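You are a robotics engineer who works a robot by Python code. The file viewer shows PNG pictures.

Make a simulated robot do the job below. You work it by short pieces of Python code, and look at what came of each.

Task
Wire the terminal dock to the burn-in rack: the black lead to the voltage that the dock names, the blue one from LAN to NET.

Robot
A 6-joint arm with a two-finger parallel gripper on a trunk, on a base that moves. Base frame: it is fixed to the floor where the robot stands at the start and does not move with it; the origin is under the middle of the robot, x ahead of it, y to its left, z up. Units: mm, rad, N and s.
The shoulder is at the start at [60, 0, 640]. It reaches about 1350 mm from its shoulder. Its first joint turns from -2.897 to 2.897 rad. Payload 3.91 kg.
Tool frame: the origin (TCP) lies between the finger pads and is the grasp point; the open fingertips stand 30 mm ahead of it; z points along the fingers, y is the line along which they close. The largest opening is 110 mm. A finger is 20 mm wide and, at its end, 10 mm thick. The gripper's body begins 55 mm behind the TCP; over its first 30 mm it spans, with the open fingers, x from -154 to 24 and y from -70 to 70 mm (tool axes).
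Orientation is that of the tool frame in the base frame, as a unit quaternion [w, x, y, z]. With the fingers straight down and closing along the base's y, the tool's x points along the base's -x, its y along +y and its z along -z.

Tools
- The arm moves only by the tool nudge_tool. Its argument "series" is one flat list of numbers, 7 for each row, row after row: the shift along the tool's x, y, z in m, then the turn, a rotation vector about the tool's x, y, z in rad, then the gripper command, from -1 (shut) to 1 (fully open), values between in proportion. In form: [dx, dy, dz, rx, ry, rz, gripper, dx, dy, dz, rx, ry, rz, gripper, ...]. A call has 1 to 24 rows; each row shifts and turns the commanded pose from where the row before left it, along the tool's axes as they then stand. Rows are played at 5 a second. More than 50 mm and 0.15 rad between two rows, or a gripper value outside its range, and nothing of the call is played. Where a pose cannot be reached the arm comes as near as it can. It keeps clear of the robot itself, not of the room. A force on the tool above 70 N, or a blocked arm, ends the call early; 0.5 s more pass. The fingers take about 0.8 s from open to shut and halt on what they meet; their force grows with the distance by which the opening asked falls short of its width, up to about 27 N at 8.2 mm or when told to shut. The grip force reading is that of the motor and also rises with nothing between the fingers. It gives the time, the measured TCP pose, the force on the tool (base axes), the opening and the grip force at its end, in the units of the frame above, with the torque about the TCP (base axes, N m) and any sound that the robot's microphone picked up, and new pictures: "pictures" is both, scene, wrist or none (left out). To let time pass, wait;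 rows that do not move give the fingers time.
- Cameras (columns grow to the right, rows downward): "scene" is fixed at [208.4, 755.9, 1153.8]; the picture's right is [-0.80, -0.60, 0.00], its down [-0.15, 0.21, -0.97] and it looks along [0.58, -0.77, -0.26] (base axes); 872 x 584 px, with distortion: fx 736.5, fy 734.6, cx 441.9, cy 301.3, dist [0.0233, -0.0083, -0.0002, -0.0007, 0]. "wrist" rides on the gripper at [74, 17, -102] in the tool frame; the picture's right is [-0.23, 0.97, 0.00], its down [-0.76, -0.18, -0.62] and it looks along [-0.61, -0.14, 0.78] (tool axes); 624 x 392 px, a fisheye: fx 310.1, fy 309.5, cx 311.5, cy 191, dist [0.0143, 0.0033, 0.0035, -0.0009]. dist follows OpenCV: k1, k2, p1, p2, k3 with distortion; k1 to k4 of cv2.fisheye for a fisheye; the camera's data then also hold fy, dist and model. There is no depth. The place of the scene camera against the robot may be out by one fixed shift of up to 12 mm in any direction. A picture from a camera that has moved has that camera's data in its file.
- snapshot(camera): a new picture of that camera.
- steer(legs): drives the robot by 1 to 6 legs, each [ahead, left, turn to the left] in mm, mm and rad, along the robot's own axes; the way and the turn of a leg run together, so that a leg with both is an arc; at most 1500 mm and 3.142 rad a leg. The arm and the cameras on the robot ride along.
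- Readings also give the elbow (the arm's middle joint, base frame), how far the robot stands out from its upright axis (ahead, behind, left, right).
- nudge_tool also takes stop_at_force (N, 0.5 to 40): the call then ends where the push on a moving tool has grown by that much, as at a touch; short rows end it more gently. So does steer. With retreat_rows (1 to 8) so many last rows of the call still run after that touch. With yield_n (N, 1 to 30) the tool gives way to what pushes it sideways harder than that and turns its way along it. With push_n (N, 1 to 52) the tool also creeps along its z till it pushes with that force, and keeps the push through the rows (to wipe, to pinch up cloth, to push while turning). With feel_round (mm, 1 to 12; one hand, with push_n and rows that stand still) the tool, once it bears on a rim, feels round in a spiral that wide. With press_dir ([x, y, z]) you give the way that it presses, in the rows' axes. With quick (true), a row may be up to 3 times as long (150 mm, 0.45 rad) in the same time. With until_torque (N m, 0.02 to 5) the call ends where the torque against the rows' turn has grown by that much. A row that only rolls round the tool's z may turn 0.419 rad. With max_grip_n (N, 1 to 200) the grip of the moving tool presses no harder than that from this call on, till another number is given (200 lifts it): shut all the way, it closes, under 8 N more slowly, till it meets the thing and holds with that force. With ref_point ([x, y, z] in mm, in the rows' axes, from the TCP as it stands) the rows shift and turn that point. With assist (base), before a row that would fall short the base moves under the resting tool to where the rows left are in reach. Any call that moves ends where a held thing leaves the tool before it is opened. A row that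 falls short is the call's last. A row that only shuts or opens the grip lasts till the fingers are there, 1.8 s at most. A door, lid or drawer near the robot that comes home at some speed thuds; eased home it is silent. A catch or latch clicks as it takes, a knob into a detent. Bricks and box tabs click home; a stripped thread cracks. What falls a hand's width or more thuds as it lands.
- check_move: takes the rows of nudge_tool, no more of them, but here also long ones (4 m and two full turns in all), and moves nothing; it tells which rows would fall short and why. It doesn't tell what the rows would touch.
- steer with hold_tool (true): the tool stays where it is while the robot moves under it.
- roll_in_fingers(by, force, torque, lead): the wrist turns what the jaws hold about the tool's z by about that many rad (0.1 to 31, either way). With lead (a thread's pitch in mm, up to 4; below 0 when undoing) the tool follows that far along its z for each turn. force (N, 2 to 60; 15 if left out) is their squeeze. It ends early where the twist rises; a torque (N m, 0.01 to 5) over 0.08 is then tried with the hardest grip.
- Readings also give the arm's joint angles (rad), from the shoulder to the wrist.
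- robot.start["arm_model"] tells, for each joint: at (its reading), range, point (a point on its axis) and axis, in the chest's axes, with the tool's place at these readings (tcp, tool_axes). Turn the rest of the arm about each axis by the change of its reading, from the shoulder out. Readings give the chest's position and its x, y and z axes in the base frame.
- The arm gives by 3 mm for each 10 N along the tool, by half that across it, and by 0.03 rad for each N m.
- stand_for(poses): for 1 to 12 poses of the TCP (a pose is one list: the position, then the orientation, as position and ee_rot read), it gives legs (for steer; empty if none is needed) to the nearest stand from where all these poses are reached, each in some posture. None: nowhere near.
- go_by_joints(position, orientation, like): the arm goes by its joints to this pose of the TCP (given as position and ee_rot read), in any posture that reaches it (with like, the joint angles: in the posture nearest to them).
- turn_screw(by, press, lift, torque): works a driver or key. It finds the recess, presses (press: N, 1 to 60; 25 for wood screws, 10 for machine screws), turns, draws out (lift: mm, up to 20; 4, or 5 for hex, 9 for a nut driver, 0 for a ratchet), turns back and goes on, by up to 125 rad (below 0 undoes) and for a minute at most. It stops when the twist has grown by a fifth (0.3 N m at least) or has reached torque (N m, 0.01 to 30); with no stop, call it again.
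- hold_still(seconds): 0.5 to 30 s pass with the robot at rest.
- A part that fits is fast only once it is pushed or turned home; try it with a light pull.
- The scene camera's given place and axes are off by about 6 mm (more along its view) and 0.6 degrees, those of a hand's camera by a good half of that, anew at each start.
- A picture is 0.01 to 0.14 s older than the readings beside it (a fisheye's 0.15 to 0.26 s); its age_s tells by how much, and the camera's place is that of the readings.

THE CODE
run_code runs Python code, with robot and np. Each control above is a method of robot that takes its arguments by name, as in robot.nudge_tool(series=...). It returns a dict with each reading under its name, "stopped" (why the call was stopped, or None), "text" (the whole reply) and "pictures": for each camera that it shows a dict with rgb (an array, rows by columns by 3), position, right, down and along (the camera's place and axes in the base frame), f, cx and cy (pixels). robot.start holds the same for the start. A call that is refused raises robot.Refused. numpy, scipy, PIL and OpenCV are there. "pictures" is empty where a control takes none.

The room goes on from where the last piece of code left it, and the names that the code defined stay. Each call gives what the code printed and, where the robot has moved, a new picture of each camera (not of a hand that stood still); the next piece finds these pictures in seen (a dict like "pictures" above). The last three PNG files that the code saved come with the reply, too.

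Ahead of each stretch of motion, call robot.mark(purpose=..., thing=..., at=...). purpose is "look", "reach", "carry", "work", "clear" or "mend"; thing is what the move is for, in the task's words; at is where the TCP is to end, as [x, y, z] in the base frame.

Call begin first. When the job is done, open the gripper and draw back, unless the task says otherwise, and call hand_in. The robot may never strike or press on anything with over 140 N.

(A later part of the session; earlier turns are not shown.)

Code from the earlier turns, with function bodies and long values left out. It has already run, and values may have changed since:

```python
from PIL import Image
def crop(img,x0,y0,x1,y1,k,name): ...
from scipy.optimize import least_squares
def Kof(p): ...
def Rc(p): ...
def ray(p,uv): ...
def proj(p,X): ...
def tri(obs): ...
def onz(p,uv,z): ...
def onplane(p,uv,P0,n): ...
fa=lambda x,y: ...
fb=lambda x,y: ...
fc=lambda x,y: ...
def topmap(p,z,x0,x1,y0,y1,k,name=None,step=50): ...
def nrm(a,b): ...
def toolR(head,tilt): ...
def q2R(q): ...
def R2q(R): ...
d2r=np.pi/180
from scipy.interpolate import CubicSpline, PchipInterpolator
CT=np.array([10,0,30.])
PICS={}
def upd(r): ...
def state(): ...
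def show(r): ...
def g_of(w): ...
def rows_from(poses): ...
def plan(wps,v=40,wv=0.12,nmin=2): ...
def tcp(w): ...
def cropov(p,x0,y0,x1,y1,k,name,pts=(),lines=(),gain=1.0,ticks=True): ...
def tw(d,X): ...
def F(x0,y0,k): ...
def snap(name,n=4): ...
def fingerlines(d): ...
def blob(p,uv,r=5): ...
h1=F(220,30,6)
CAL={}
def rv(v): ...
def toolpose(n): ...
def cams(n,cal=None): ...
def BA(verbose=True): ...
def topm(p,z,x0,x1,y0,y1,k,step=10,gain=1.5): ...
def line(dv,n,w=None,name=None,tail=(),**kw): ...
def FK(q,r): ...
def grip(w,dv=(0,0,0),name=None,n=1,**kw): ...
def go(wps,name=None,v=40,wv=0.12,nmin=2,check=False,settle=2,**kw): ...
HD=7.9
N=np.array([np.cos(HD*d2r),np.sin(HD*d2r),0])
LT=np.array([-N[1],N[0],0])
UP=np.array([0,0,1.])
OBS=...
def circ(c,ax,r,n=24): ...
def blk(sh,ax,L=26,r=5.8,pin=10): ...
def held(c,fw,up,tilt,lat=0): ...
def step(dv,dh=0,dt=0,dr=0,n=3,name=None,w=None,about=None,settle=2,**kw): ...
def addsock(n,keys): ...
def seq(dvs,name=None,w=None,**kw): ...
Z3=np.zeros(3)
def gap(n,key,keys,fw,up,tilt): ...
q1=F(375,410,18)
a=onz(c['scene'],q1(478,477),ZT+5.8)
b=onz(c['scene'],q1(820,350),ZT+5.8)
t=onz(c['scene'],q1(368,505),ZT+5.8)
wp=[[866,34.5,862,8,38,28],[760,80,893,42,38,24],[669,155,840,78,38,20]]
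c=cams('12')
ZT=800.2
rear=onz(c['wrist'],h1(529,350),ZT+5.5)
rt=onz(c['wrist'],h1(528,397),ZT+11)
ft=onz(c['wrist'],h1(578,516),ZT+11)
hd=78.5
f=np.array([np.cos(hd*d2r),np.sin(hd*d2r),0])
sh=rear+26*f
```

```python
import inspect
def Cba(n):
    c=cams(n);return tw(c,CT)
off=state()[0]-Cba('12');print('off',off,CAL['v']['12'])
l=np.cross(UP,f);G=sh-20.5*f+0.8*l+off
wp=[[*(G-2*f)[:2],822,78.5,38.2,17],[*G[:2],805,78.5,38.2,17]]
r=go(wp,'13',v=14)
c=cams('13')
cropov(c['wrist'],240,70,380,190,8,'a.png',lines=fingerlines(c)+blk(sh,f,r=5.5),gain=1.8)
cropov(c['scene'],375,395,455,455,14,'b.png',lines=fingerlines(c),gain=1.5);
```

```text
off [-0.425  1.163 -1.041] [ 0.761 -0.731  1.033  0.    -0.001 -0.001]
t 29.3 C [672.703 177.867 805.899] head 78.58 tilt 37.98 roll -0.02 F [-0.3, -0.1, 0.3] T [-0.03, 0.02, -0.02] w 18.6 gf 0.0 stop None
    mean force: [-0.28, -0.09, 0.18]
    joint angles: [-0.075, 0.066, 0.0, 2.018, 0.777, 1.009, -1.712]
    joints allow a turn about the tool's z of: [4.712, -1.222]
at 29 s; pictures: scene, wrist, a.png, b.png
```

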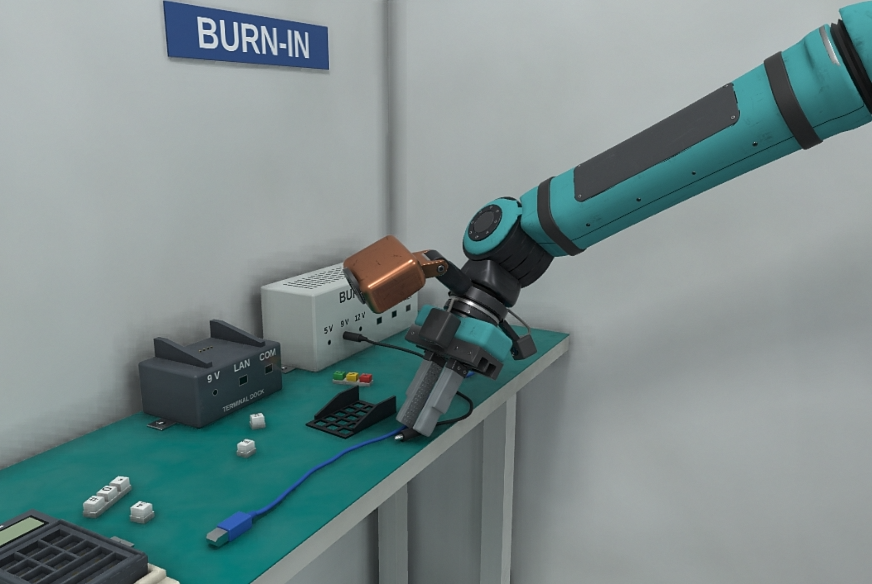

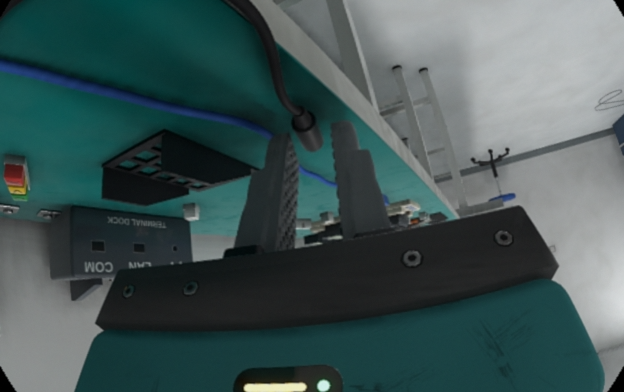

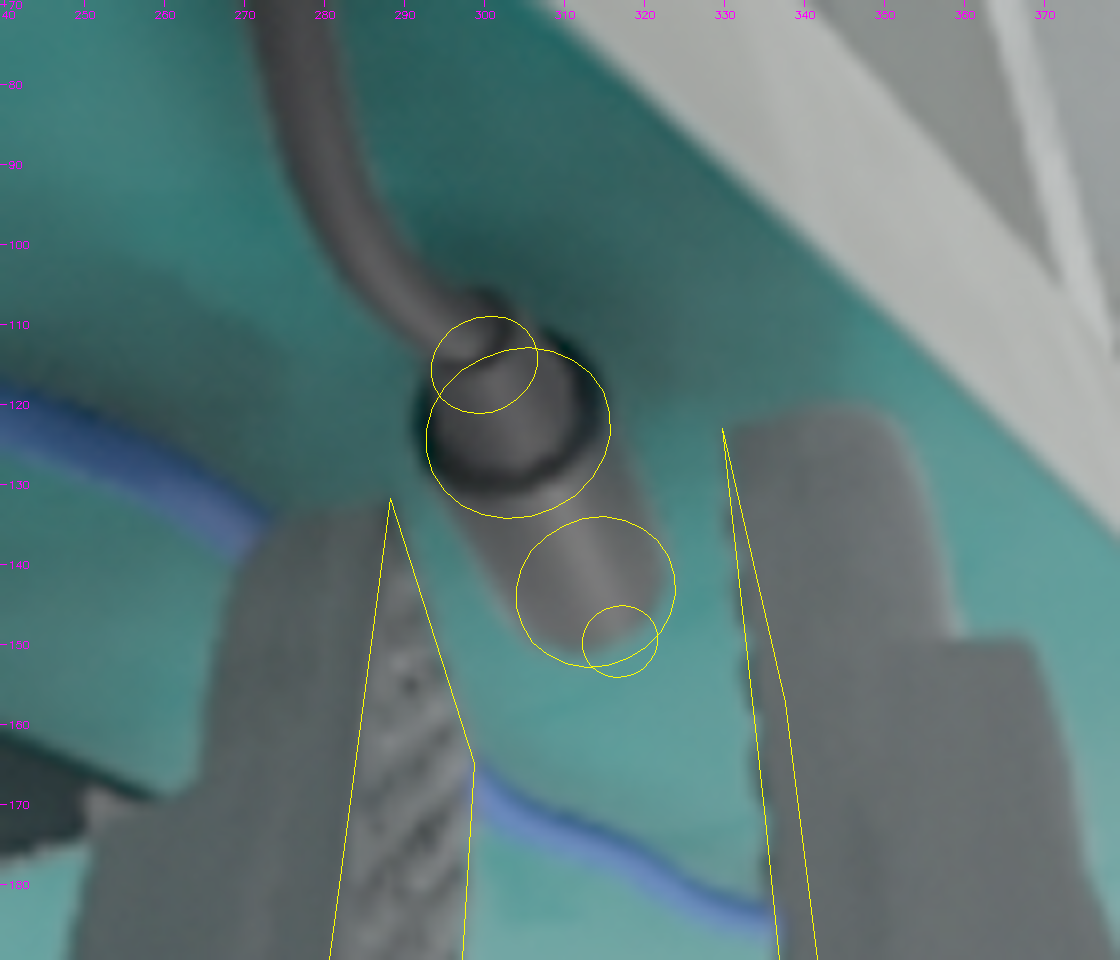

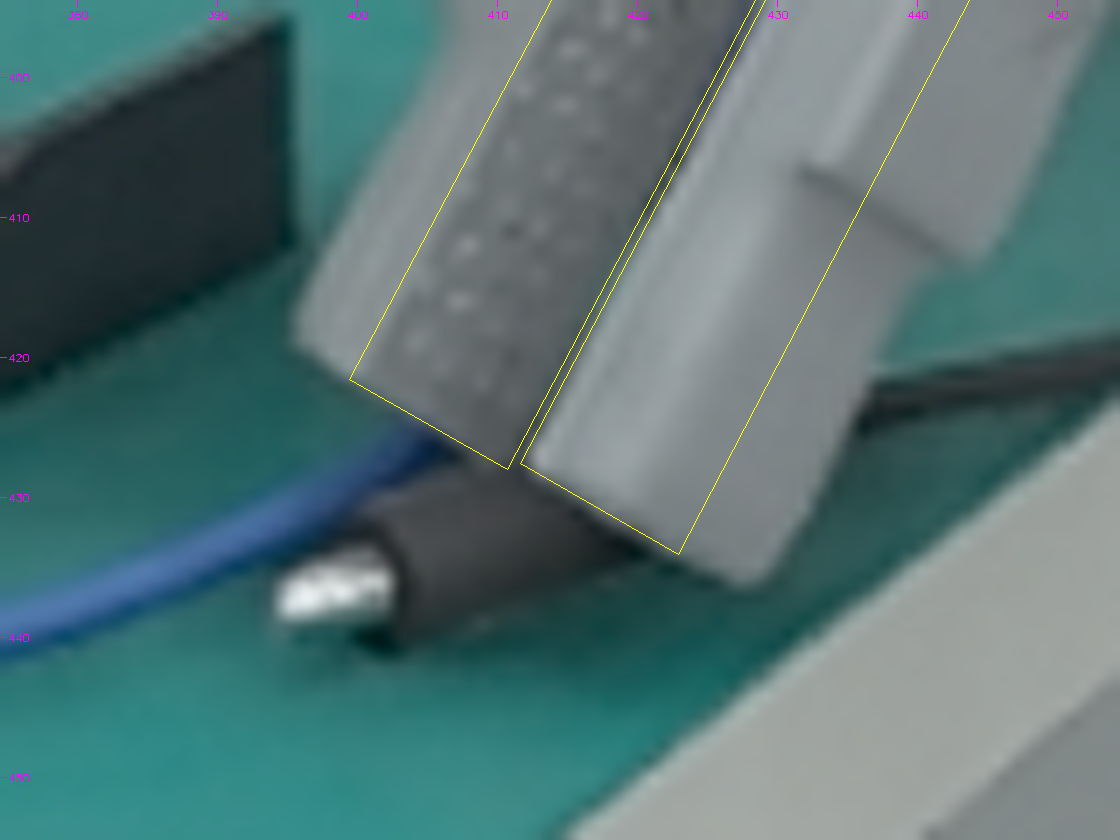

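```python
r=seq([-1.25*UP]*5+[Z3]*2,name='14',stop_at_force=2.5)
c=cams('14');a,ax=held(c,19.5,5.5,38.1)
cropov(c['wrist'],240,70,380,190,8,'a.png',lines=fingerlines(c)+blk(a,ax,r=5.5),gain=1.8)
cropov(c['scene'],375,395,455,455,14,'b.png',lines=fingerlines(c)+blk(a,ax,r=5.5),gain=1.5);
```

```text
t 31.1 C [670.765 179.327 798.417] head 78.68 tilt 38.08 roll 0.04 F [0.3, 1.1, 3.1] T [0.04, 0.02, 0.0] w 18.6 gf 0.1 stop stopped in row 7: the force on the tool changed by as much as was asked; the commanded pose now lies on the row's line, as far along as the tool got
    mean force: [-1.14, -0.47, 1.78]
    joint angles: [-0.075, 0.07, 0.0, 2.026, 0.784, 1.0, -1.723]
    joints allow a turn about the tool's z of: [4.712, -1.222]
    stopped in row 7: the force on the tool changed by as much as was asked; the commanded pose now lies on the row's line, as far along as the tool got
at 31 s; pictures: scene, wrist, a.png, b.png
```

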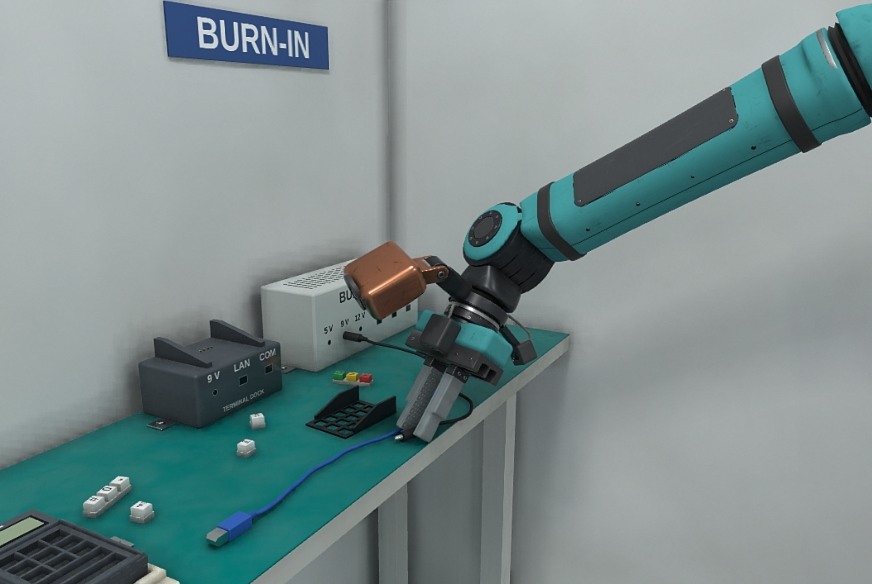

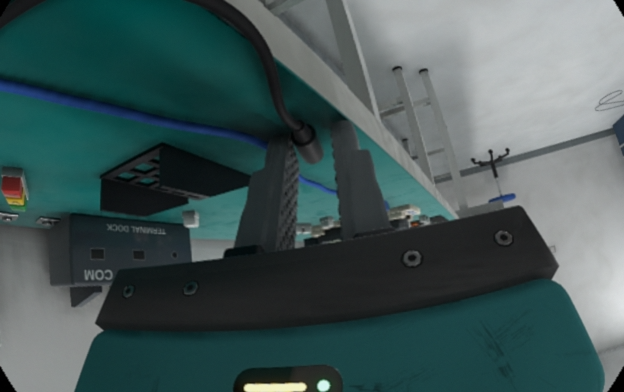

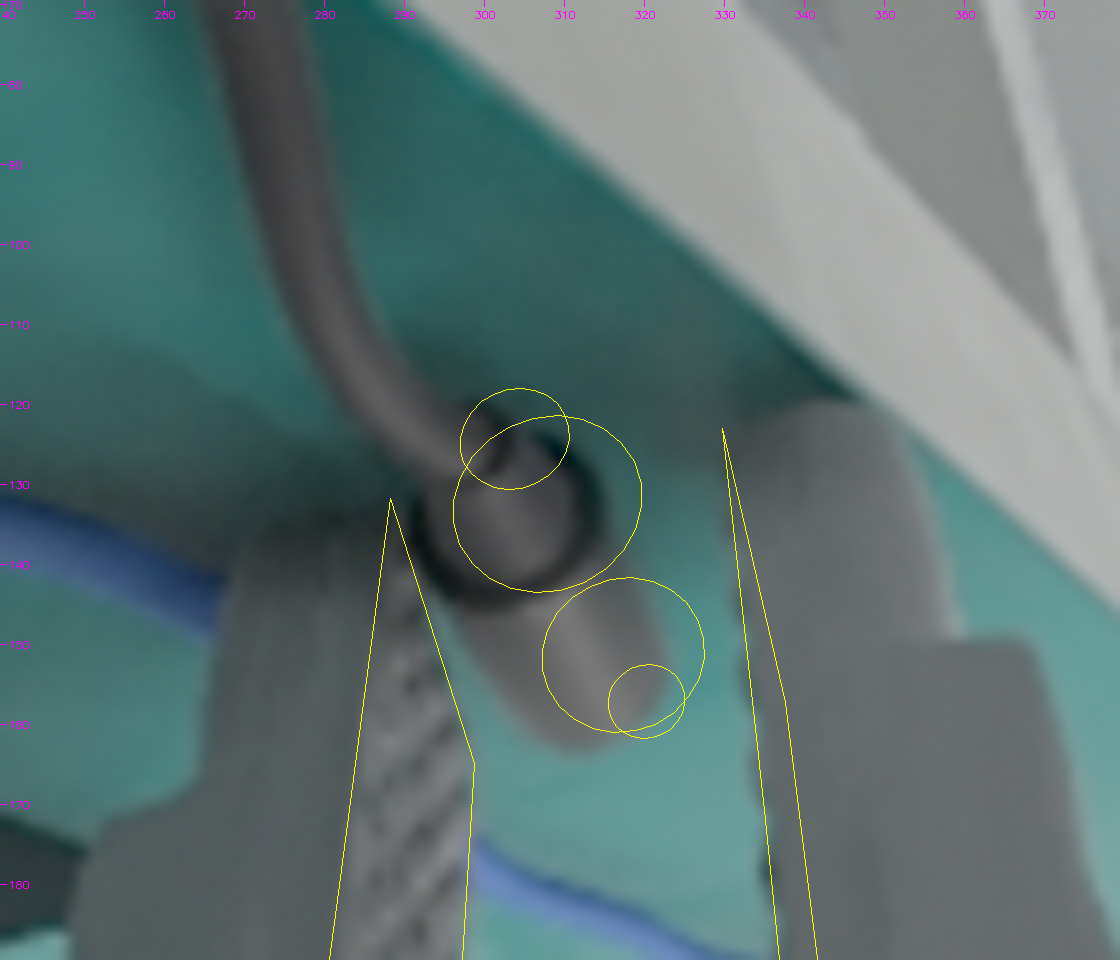

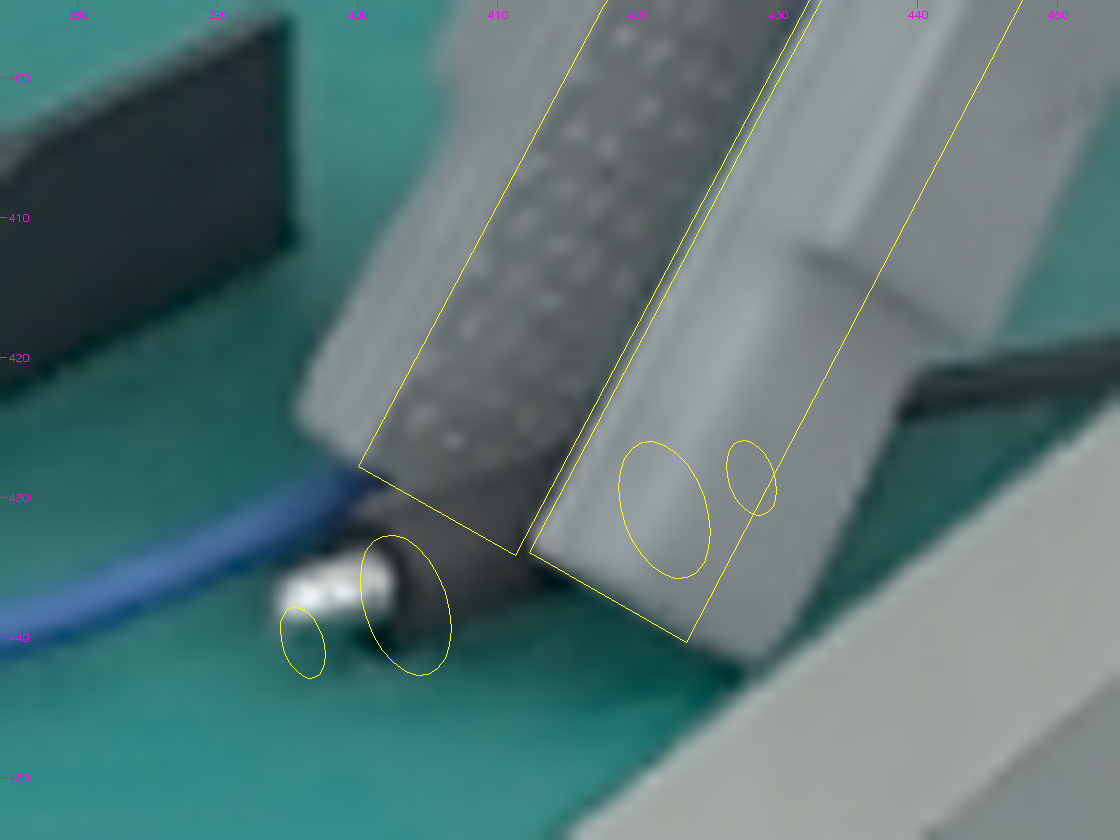

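```python
r=grip(0,dv=-1.2*l+0.7*UP,name='15',n=3)
c=cams('15');a,ax=held(c,19.5,5.5,38.1)
cropov(c['wrist'],270,100,350,180,12,'a.png',lines=blk(a,ax,r=5.5),gain=1.9)
# length of the black lead as it lay at the start
c0=cams('0')
pp=np.array([onz(c0['scene'],fb(*uv),ZT+2.5) for uv in[(285,603),(340,580),(420,556),(490,522),(540,478),(563,440),(570,390),(600,355),(660,330),(740,313),(810,293),(845,255),(862,195),(893,168)]])
print(pp,np.linalg.norm(np.diff(pp,axis=0),axis=1).sum())
```

```text
t 32.0 C [673.063 177.012 800.312] head 78.61 tilt 38.05 roll 0.07 F [0.1, 0.1, -0.1] T [0.01, 0.01, 0.01] w 10.7 gf 27.1 stop None
    mean force: [0.08, 0.08, -0.11]
    joint angles: [-0.075, 0.072, 0.0, 2.025, 0.782, 1.002, -1.721]
    joints allow a turn about the tool's z of: [4.712, -1.222]
[[ 685.613  142.983  802.7  ]
 [ 683.863  128.023  802.7  ]
 [ 678.524  109.3    802.7  ]
 [ 677.485   87.157  802.7  ]
 [ 682.587   62.264  802.7  ]
 [ 690.516   42.303  802.7  ]
 [ 705.432   17.702  802.7  ]
 [ 712.098   -3.814  802.7  ]
 [ 710.292  -25.065  802.7  ]
 [ 702.093  -45.362  802.7  ]
 [ 696.538  -66.435  802.7  ]
 [ 703.599  -93.852  802.7  ]
 [ 722.826 -134.297  802.7  ]
 [ 727.456 -157.205  802.7  ]] 316.35886941692297
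at 32 s; pictures: scene, wrist, a.png
```

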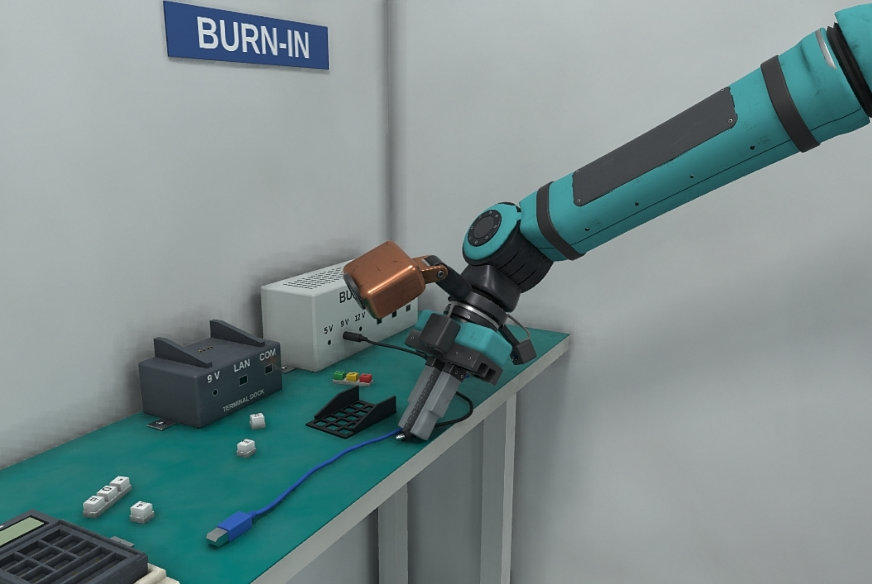

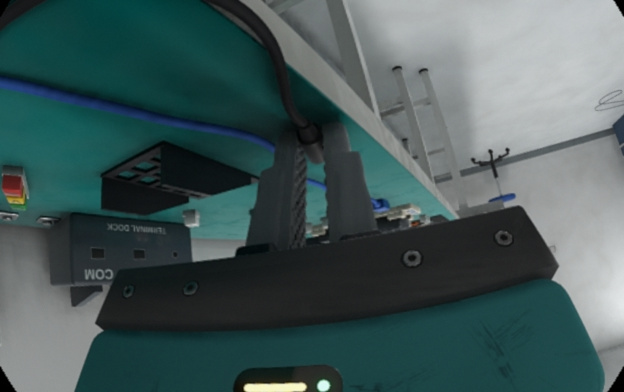

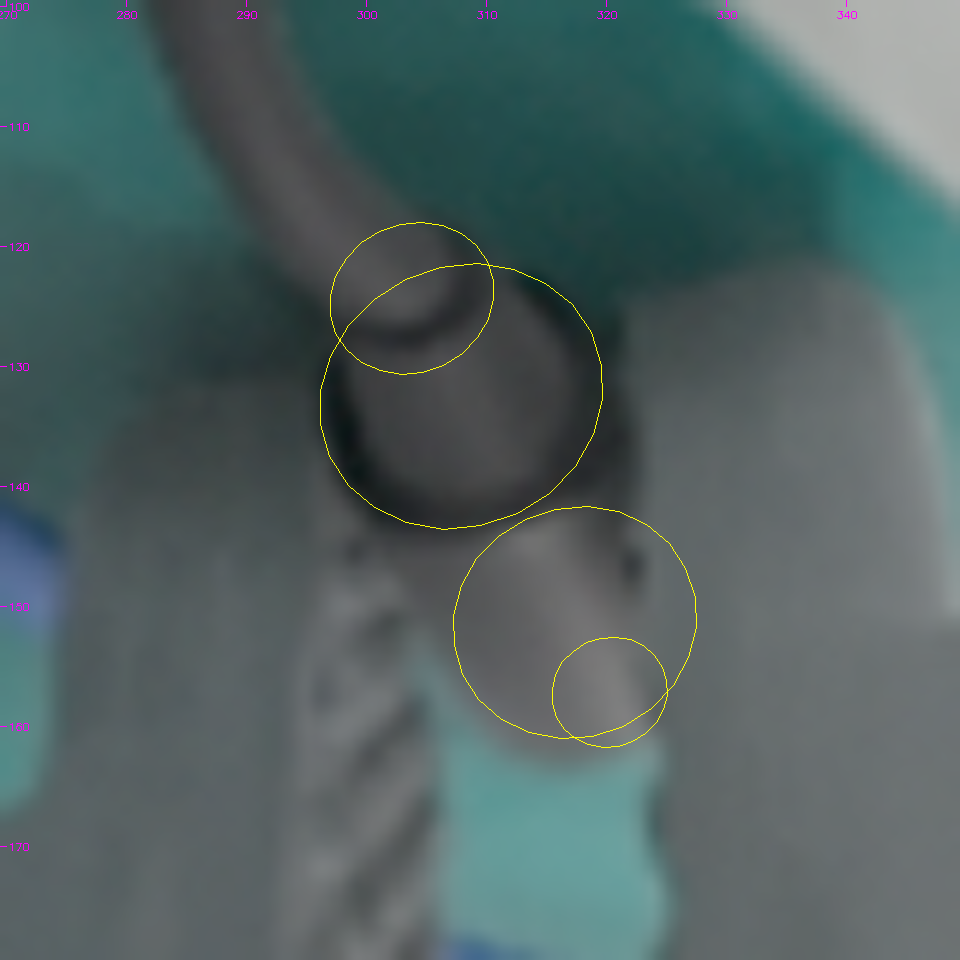

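```python
PD=CAL['P']['d9'];pre=PD-50*N+[0,0,-2]
wp=[[678,186,850,74,38.1,0],[715,222,912,52,38.1,0],[785,264,905,20,38.1,0],list(pre)+[HD,38.1,0]]
go(wp,v=22,check=True)
robot.mark(purpose='carry',thing='black lead, plug for the dock 9 V socket',at=tcp(list(PD-20*N-5*UP)+[HD,38.1]))
r=go(wp,'16',v=22)
c=cams('16');a,ax=held(c,21,5.5,38.1);socks=[CAL['P'][k] for k in('r5','r9','r12','ser','mod','NET','d9','LAN','COM')]
cropov(c['wrist'],160,70,420,230,5,'a.png',lines=blk(a,ax,r=5.5),gain=1.9,pts=socks)
cropov(c['scene'],190,350,300,440,10,'b.png',lines=blk(a,ax,r=5.5),gain=1.6,pts=socks);
```

```text
19 every row is in reach
t 35.9 C [826.863 283.434 834.028] head 7.98 tilt 38.13 roll -0.09 F [0.2, -0.4, 0.3] T [0.03, 0.01, 0.02] w 10.7 gf 26.6 stop None
    mean force: [0.28, -0.55, -0.71]
    joint angles: [-0.398, 0.197, 0.0, 1.796, -0.326, 0.518, 0.489]
    joints allow a turn about the tool's z of: [2.443, -3.491]
at 36 s; pictures: scene, wrist, a.png, b.png
```

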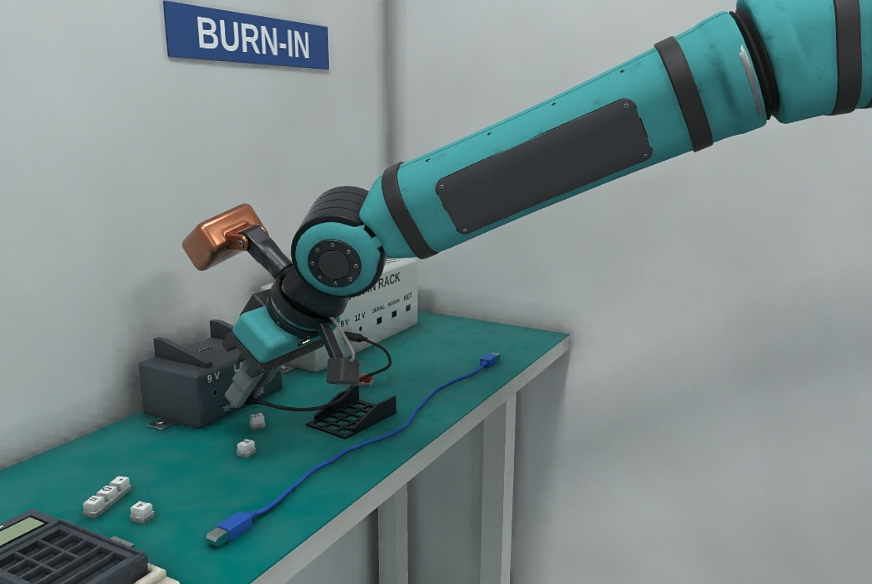

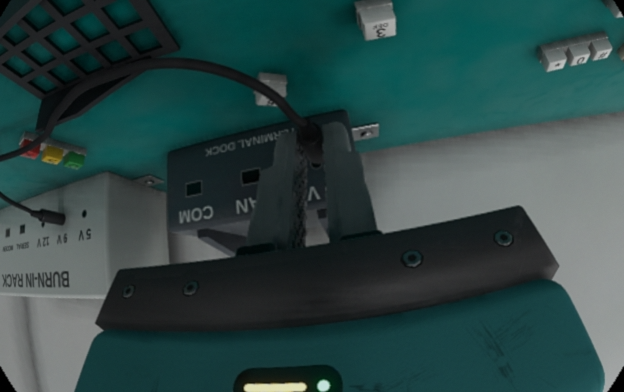

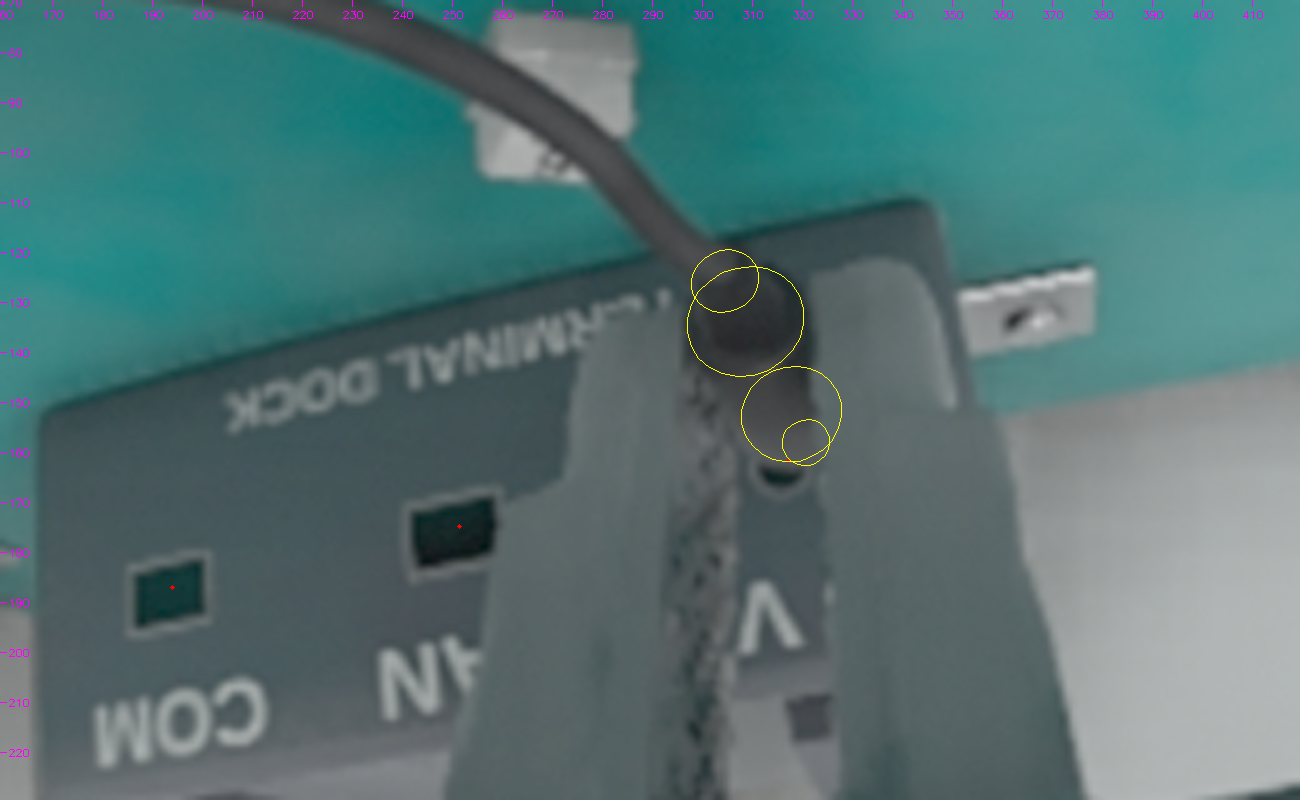

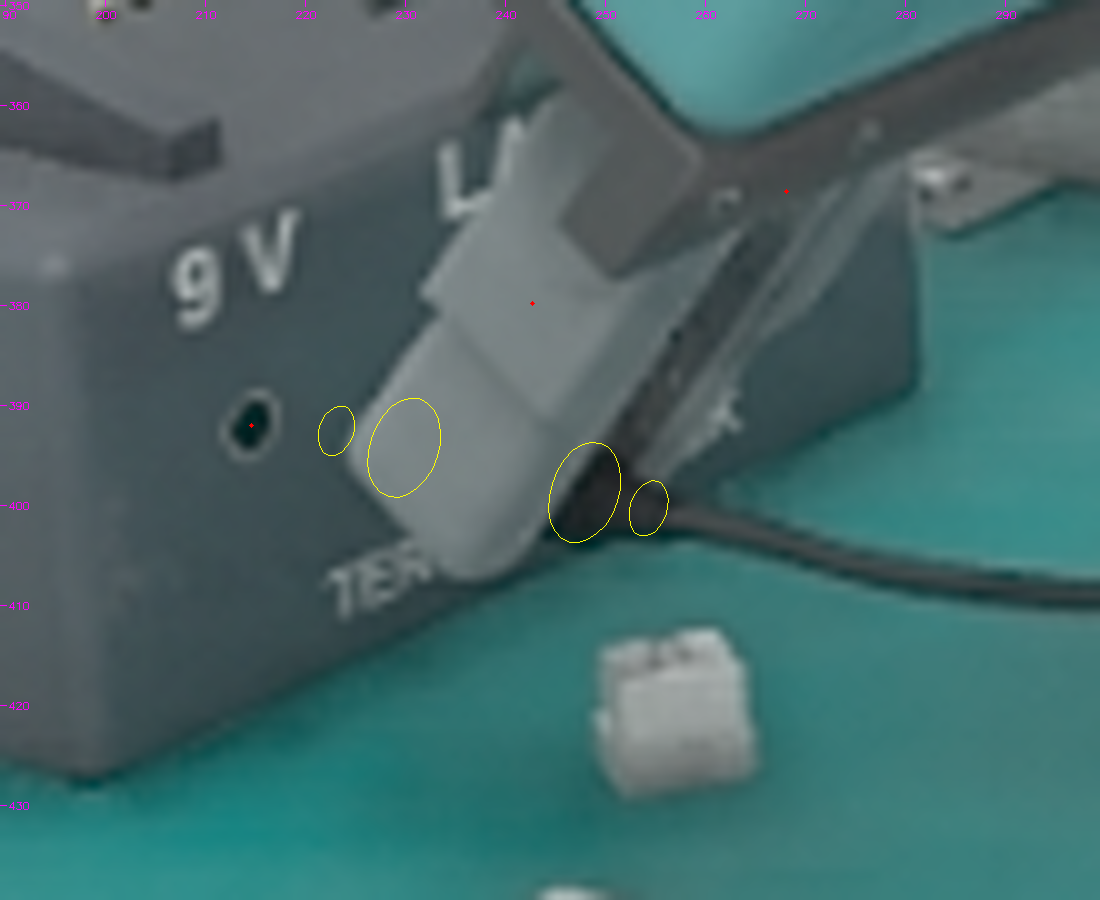

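```python
def BA(verbose=True):
    vs=sorted({o[0] for o in OBS});pts=sorted({o[2] for o in OBS if isinstance(o[2],str)})
    X0=[CAL['P'][k] if k in CAL['P'] else tri([(PICS[o[0]][o[1]],o[3]) for o in OBS if o[2]==k])[0] for k in pts]
    def un(x):
        cal={'s':x[:6],'w':x[6:12],'f':x[12:14],'v':{v:x[14+6*i:20+6*i] for i,v in enumerate(vs)}}
        return cal,dict(zip(pts,x[14+6*len(vs):].reshape(-1,3)))
    def res(x):
        cal,P=un(x);cs={v:cams(v,cal) for v in vs};out=[]
        for v,c,k,uv,sg in OBS:
            X=P[k] if isinstance(k,str) else tw(cs[v],[k[2],k[1]*cs[v]['width']/2,30+cal['f'][1]])
            out+=list((proj(cs[v][c],X)-uv)/sg)
        out+=list(cal['s']/[7,7,7,.008,.008,.008])+list(cal['w']/[2.5,2.5,2.5,.005,.005,.005])+list(cal['f']/[.7,.7])
        for v in vs: out+=list(cal['v'][v]/[.7,.7,.7,.002,.002,.002])
        zs=np.array([P[k][2] for k in('r5','r9','r12','ser','mod','NET','d9','LAN','COM')]);out+=list((zs-zs.mean())/.2)
        return np.array(out)
    x0=np.r_[CAL['s'],CAL['w'],CAL['f'],np.ravel([CAL['v'].get(v,np.zeros(6)) for v in vs]),np.ravel(X0)]
    sc_=np.r_[[1,1,1,.002,.002,.002]*2,1,1,[1,1,1,.002,.002,.002]*len(vs),np.ones(3*len(pts))]
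    o=least_squares(res,x0,x_scale=sc_,loss='soft_l1',f_scale=2,max_nfev=6);cal,P=un(o.x);CAL.update(cal);CAL['P']=P
    sd=np.sqrt(np.diag(np.linalg.inv(o.jac.T@o.jac)));cs,Ps=un(sd)
    print('cost %.1f'%o.cost,'scene',cal['s'],'wrist',cal['w'],'f',cal['f'])
    if verbose:
        for k in pts: print(k,P[k],Ps[k])
    for ob,e in zip(OBS,o.fun[:2*len(OBS)].reshape(-1,2)):
        if np.abs(e).max()>2: print('  res',ob[:3],e*ob[4])
n1=F(160,70,5)
OBS+=[('16','wrist','COM',blob(c['wrist'],n1(168,594),13),.3),('16','wrist','LAN',n1(454,533),.5),('16','wrist','d9',n1(779,464),.5),('16','wrist','r5',blob(c['wrist'],(84.5,213.5),6),.3),('16','wrist','scr',n1(1033,319),1)]
BA(True)
c=cams('16');a,ax=held(c,20,5.9,38.1);dd=CAL['P']['d9']-a;print(dd@N,dd@LT,dd[2],ax)
c_=cams('11');a_,ax_=held(c_,18,6,38.3);dd=CAL['P']['r9']-a_;print('first plug, home:',dd@N,dd@LT,dd[2],ax_)
e=CAL['P']['COM']-CAL['P']['d9'];print('dock heading',np.arctan2(e[0],-e[1])/d2r)
e=onz(c['wrist'],n1(55,412),ZT)-onz(c['wrist'],n1(910,203),ZT);print('dock foot heading',np.arctan2(e[0],-e[1])/d2r)
cropov(c['scene'],240,320,410,450,8,'a.png',gain=1.9)
cropov(c['wrist'],0,0,320,240,4,'b.png',gain=1.9)
im=[cropov(cams(n)['wrist'],285,110,335,175,10,None,gain=2.2) for n in('7','15','16')];Image.fromarray(np.hstack(im)).save('c.png')
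```

```text
cost 21.2 scene [ 5.721 -0.196 -6.91  -0.008  0.006 -0.004] wrist [ 2.142 -0.169 -1.848  0.001 -0.003  0.005] f [ 0.931 -0.418]
COM [888.538 198.113 835.43 ] [0.655 0.459 0.588]
LAN [882.024 241.695 835.55 ] [0.728 0.505 0.602]
NET [ 934.03  -127.191  835.56 ] [1.185 0.935 0.615]
corner [ 717.318 -267.22   798.75 ] [0.653 2.032 1.062]
d9 [875.878 285.259 835.474] [0.852 0.552 0.615]
gc1 [731.457 228.35  800.802] [2.462 2.234 2.093]
gc2 [790.148 230.297 800.445] [2.878 2.36  2.171]
mod [928.404 -85.821 835.523] [1.118 0.743 0.612]
r12 [915.687   4.436 835.517] [0.929 0.435 0.605]
r5 [905.284  77.877 835.52 ] [0.74  0.353 0.586]
r9 [910.503  41.029 835.5  ] [1.004 0.633 0.615]
red [820.333  97.984 813.448] [1.636 1.088 1.353]
scr [915.704 329.616 802.971] [1.512 0.787 1.025]
ser [922.497 -44.088 835.539] [1.017 0.538 0.608]
yel [837.167 105.542 813.984] [1.664 1.077 1.326]
29.069388021723725 -5.48019589527776 -4.375042045421196 [ 0.99   0.14  -0.001]
first plug, home: -0.6157520555486956 -0.10286631563484532 0.4085648908994699 [ 0.99   0.139 -0.004]
dock heading 8.265941505162726
dock foot heading 8.342435516977211
at 36 s; pictures: a.png, b.png, c.png
```

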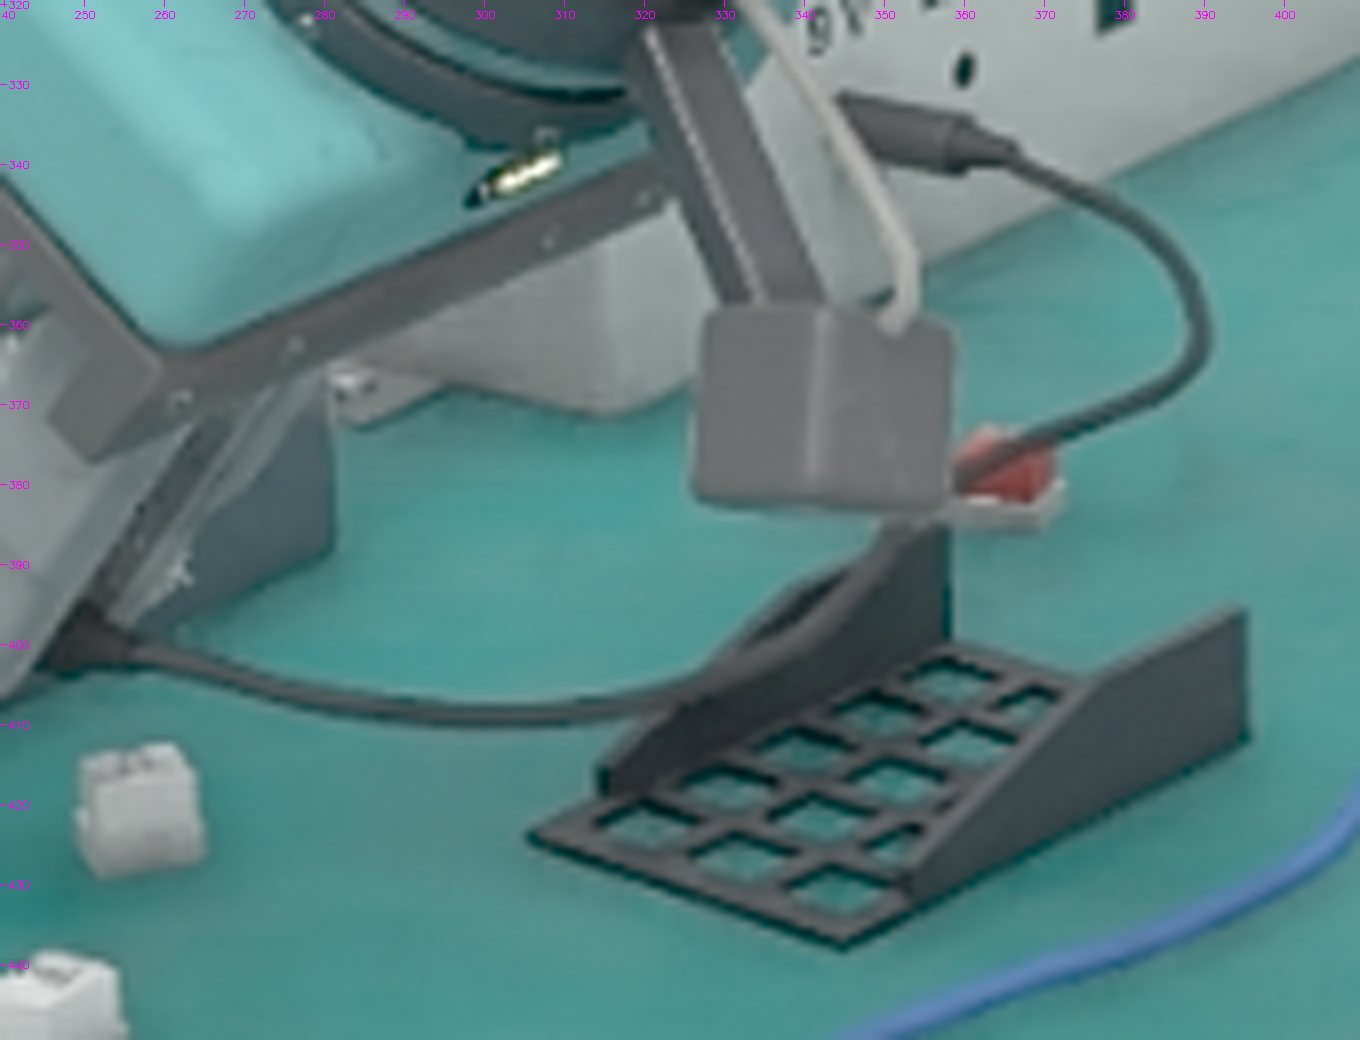

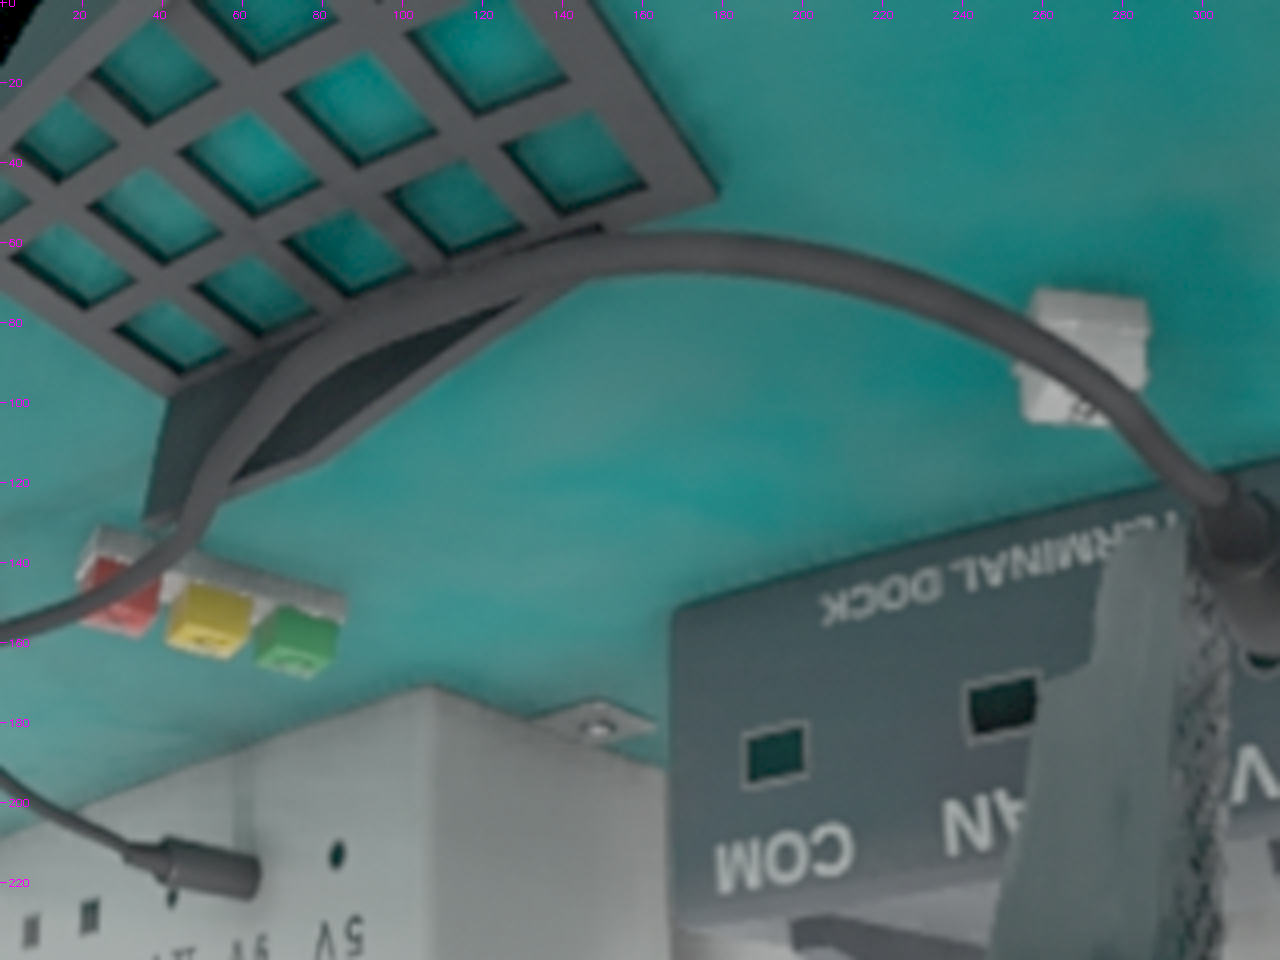

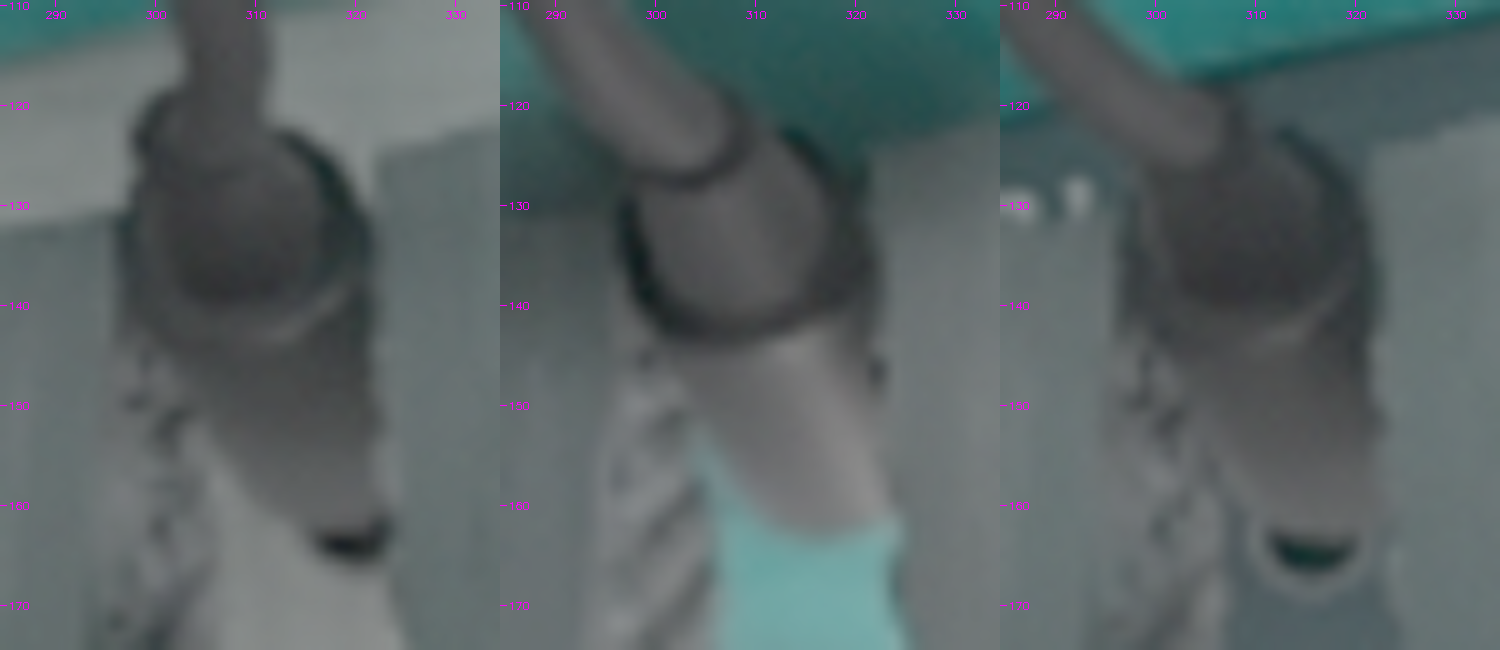

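```python
def dense(P,n=30):
    P=np.array(P,float);u=np.r_[0,np.cumsum(np.linalg.norm(np.diff(P,axis=0),axis=1))];return CubicSpline(u,P)(np.linspace(0,u[-1],n*len(P)))
A=F(240,320,8);B=F(0,0,4)
wc=dense([B(*u) for u in[(1215,487),(1110,385),(950,298),(760,254),(600,256),(450,293),(330,350),(250,425),(205,495),(170,555),(100,597),(0,632)]])
for u in[(200,668),(330,702),(480,716),(620,707),(720,682),(800,645),(850,598),(900,540),(970,475),(1060,432)]:
    res=[tri([(c['scene'],A(*u)),(c['wrist'],w)]) for w in wc];i=np.argmin([x[1][0] for x in res]);print(u,res[i],wc[i])
print('wall top',tri([(c['scene'],A(800,577)),(c['wrist'],B(318,458))]),'wall foot',tri([(c['scene'],A(950,640)),(c['wrist'],B(168,398))]))
```

```text
(200, 668) (array([798.898, 279.513, 840.081]), [0.1, 0.1]) [296.275 113.051]
(330, 702) (array([784.37 , 270.058, 835.667]), [0.0, 0.0]) [264.786  87.557]
(480, 716) (array([771.666, 255.392, 832.04 ]), [0.0, 0.0]) [214.366  67.206]
(620, 707) (array([766.42 , 234.971, 827.813]), [0.0, 0.0]) [154.255  63.077]
(720, 682) (array([768.004, 214.612, 824.304]), [0.1, 0.1]) [110.951  73.286]
(800, 645) (array([773.101, 193.507, 821.647]), [0.0, 0.0]) [79.157 89.249]
(850, 598) (array([778.659, 177.534, 822.344]), [0.0, 0.0]) [ 61.528 106.631]
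(900, 540) (array([795.834, 148.89 , 818.376]), [0.1, 0.1]) [ 48.203 128.741]
(970, 475) (array([805.387, 123.138, 818.665]), [0.1, 0.1]) [ 32.419 145.56 ]
(1060, 432) (array([793.117, 115.783, 826.567]), [0.0, 0.0]) [  8.164 154.154]
wall top (array([781.026, 186.639, 827.696]), [1.0, 1.0]) wall foot (array([788.545, 146.276, 803.052]), [0.1, 0.1])
at 36 s; pictures: none, as the robot has not moved
```

```python
r=step(18*N-5.4*LT-4.8*UP,dh=0.15,dt=0.1,n=4,name='17')
c=cams('17');a,ax=held(c,18.5,6.4,38.1)
cropov(c['wrist'],150,90,400,220,6,'a.png',lines=blk(a,ax,r=5.5),gain=1.9,pts=socks)
cropov(c['scene'],190,350,410,450,6,'b.png',gain=1.7);
```

```text
t 37.6 C [844.963 278.634 829.628] head 7.98 tilt 38.13 roll -0.09 F [0.5, -0.2, -1.0] T [-0.01, -0.03, 0.01] w 10.7 gf 27.0 stop None
    mean force: [0.14, -0.17, -0.1]
    joint angles: [-0.382, 0.225, 0.0, 1.77, -0.309, 0.513, 0.461]
    joints allow a turn about the tool's z of: [2.443, -3.491]
at 38 s; pictures: scene, wrist, a.png, b.png
```

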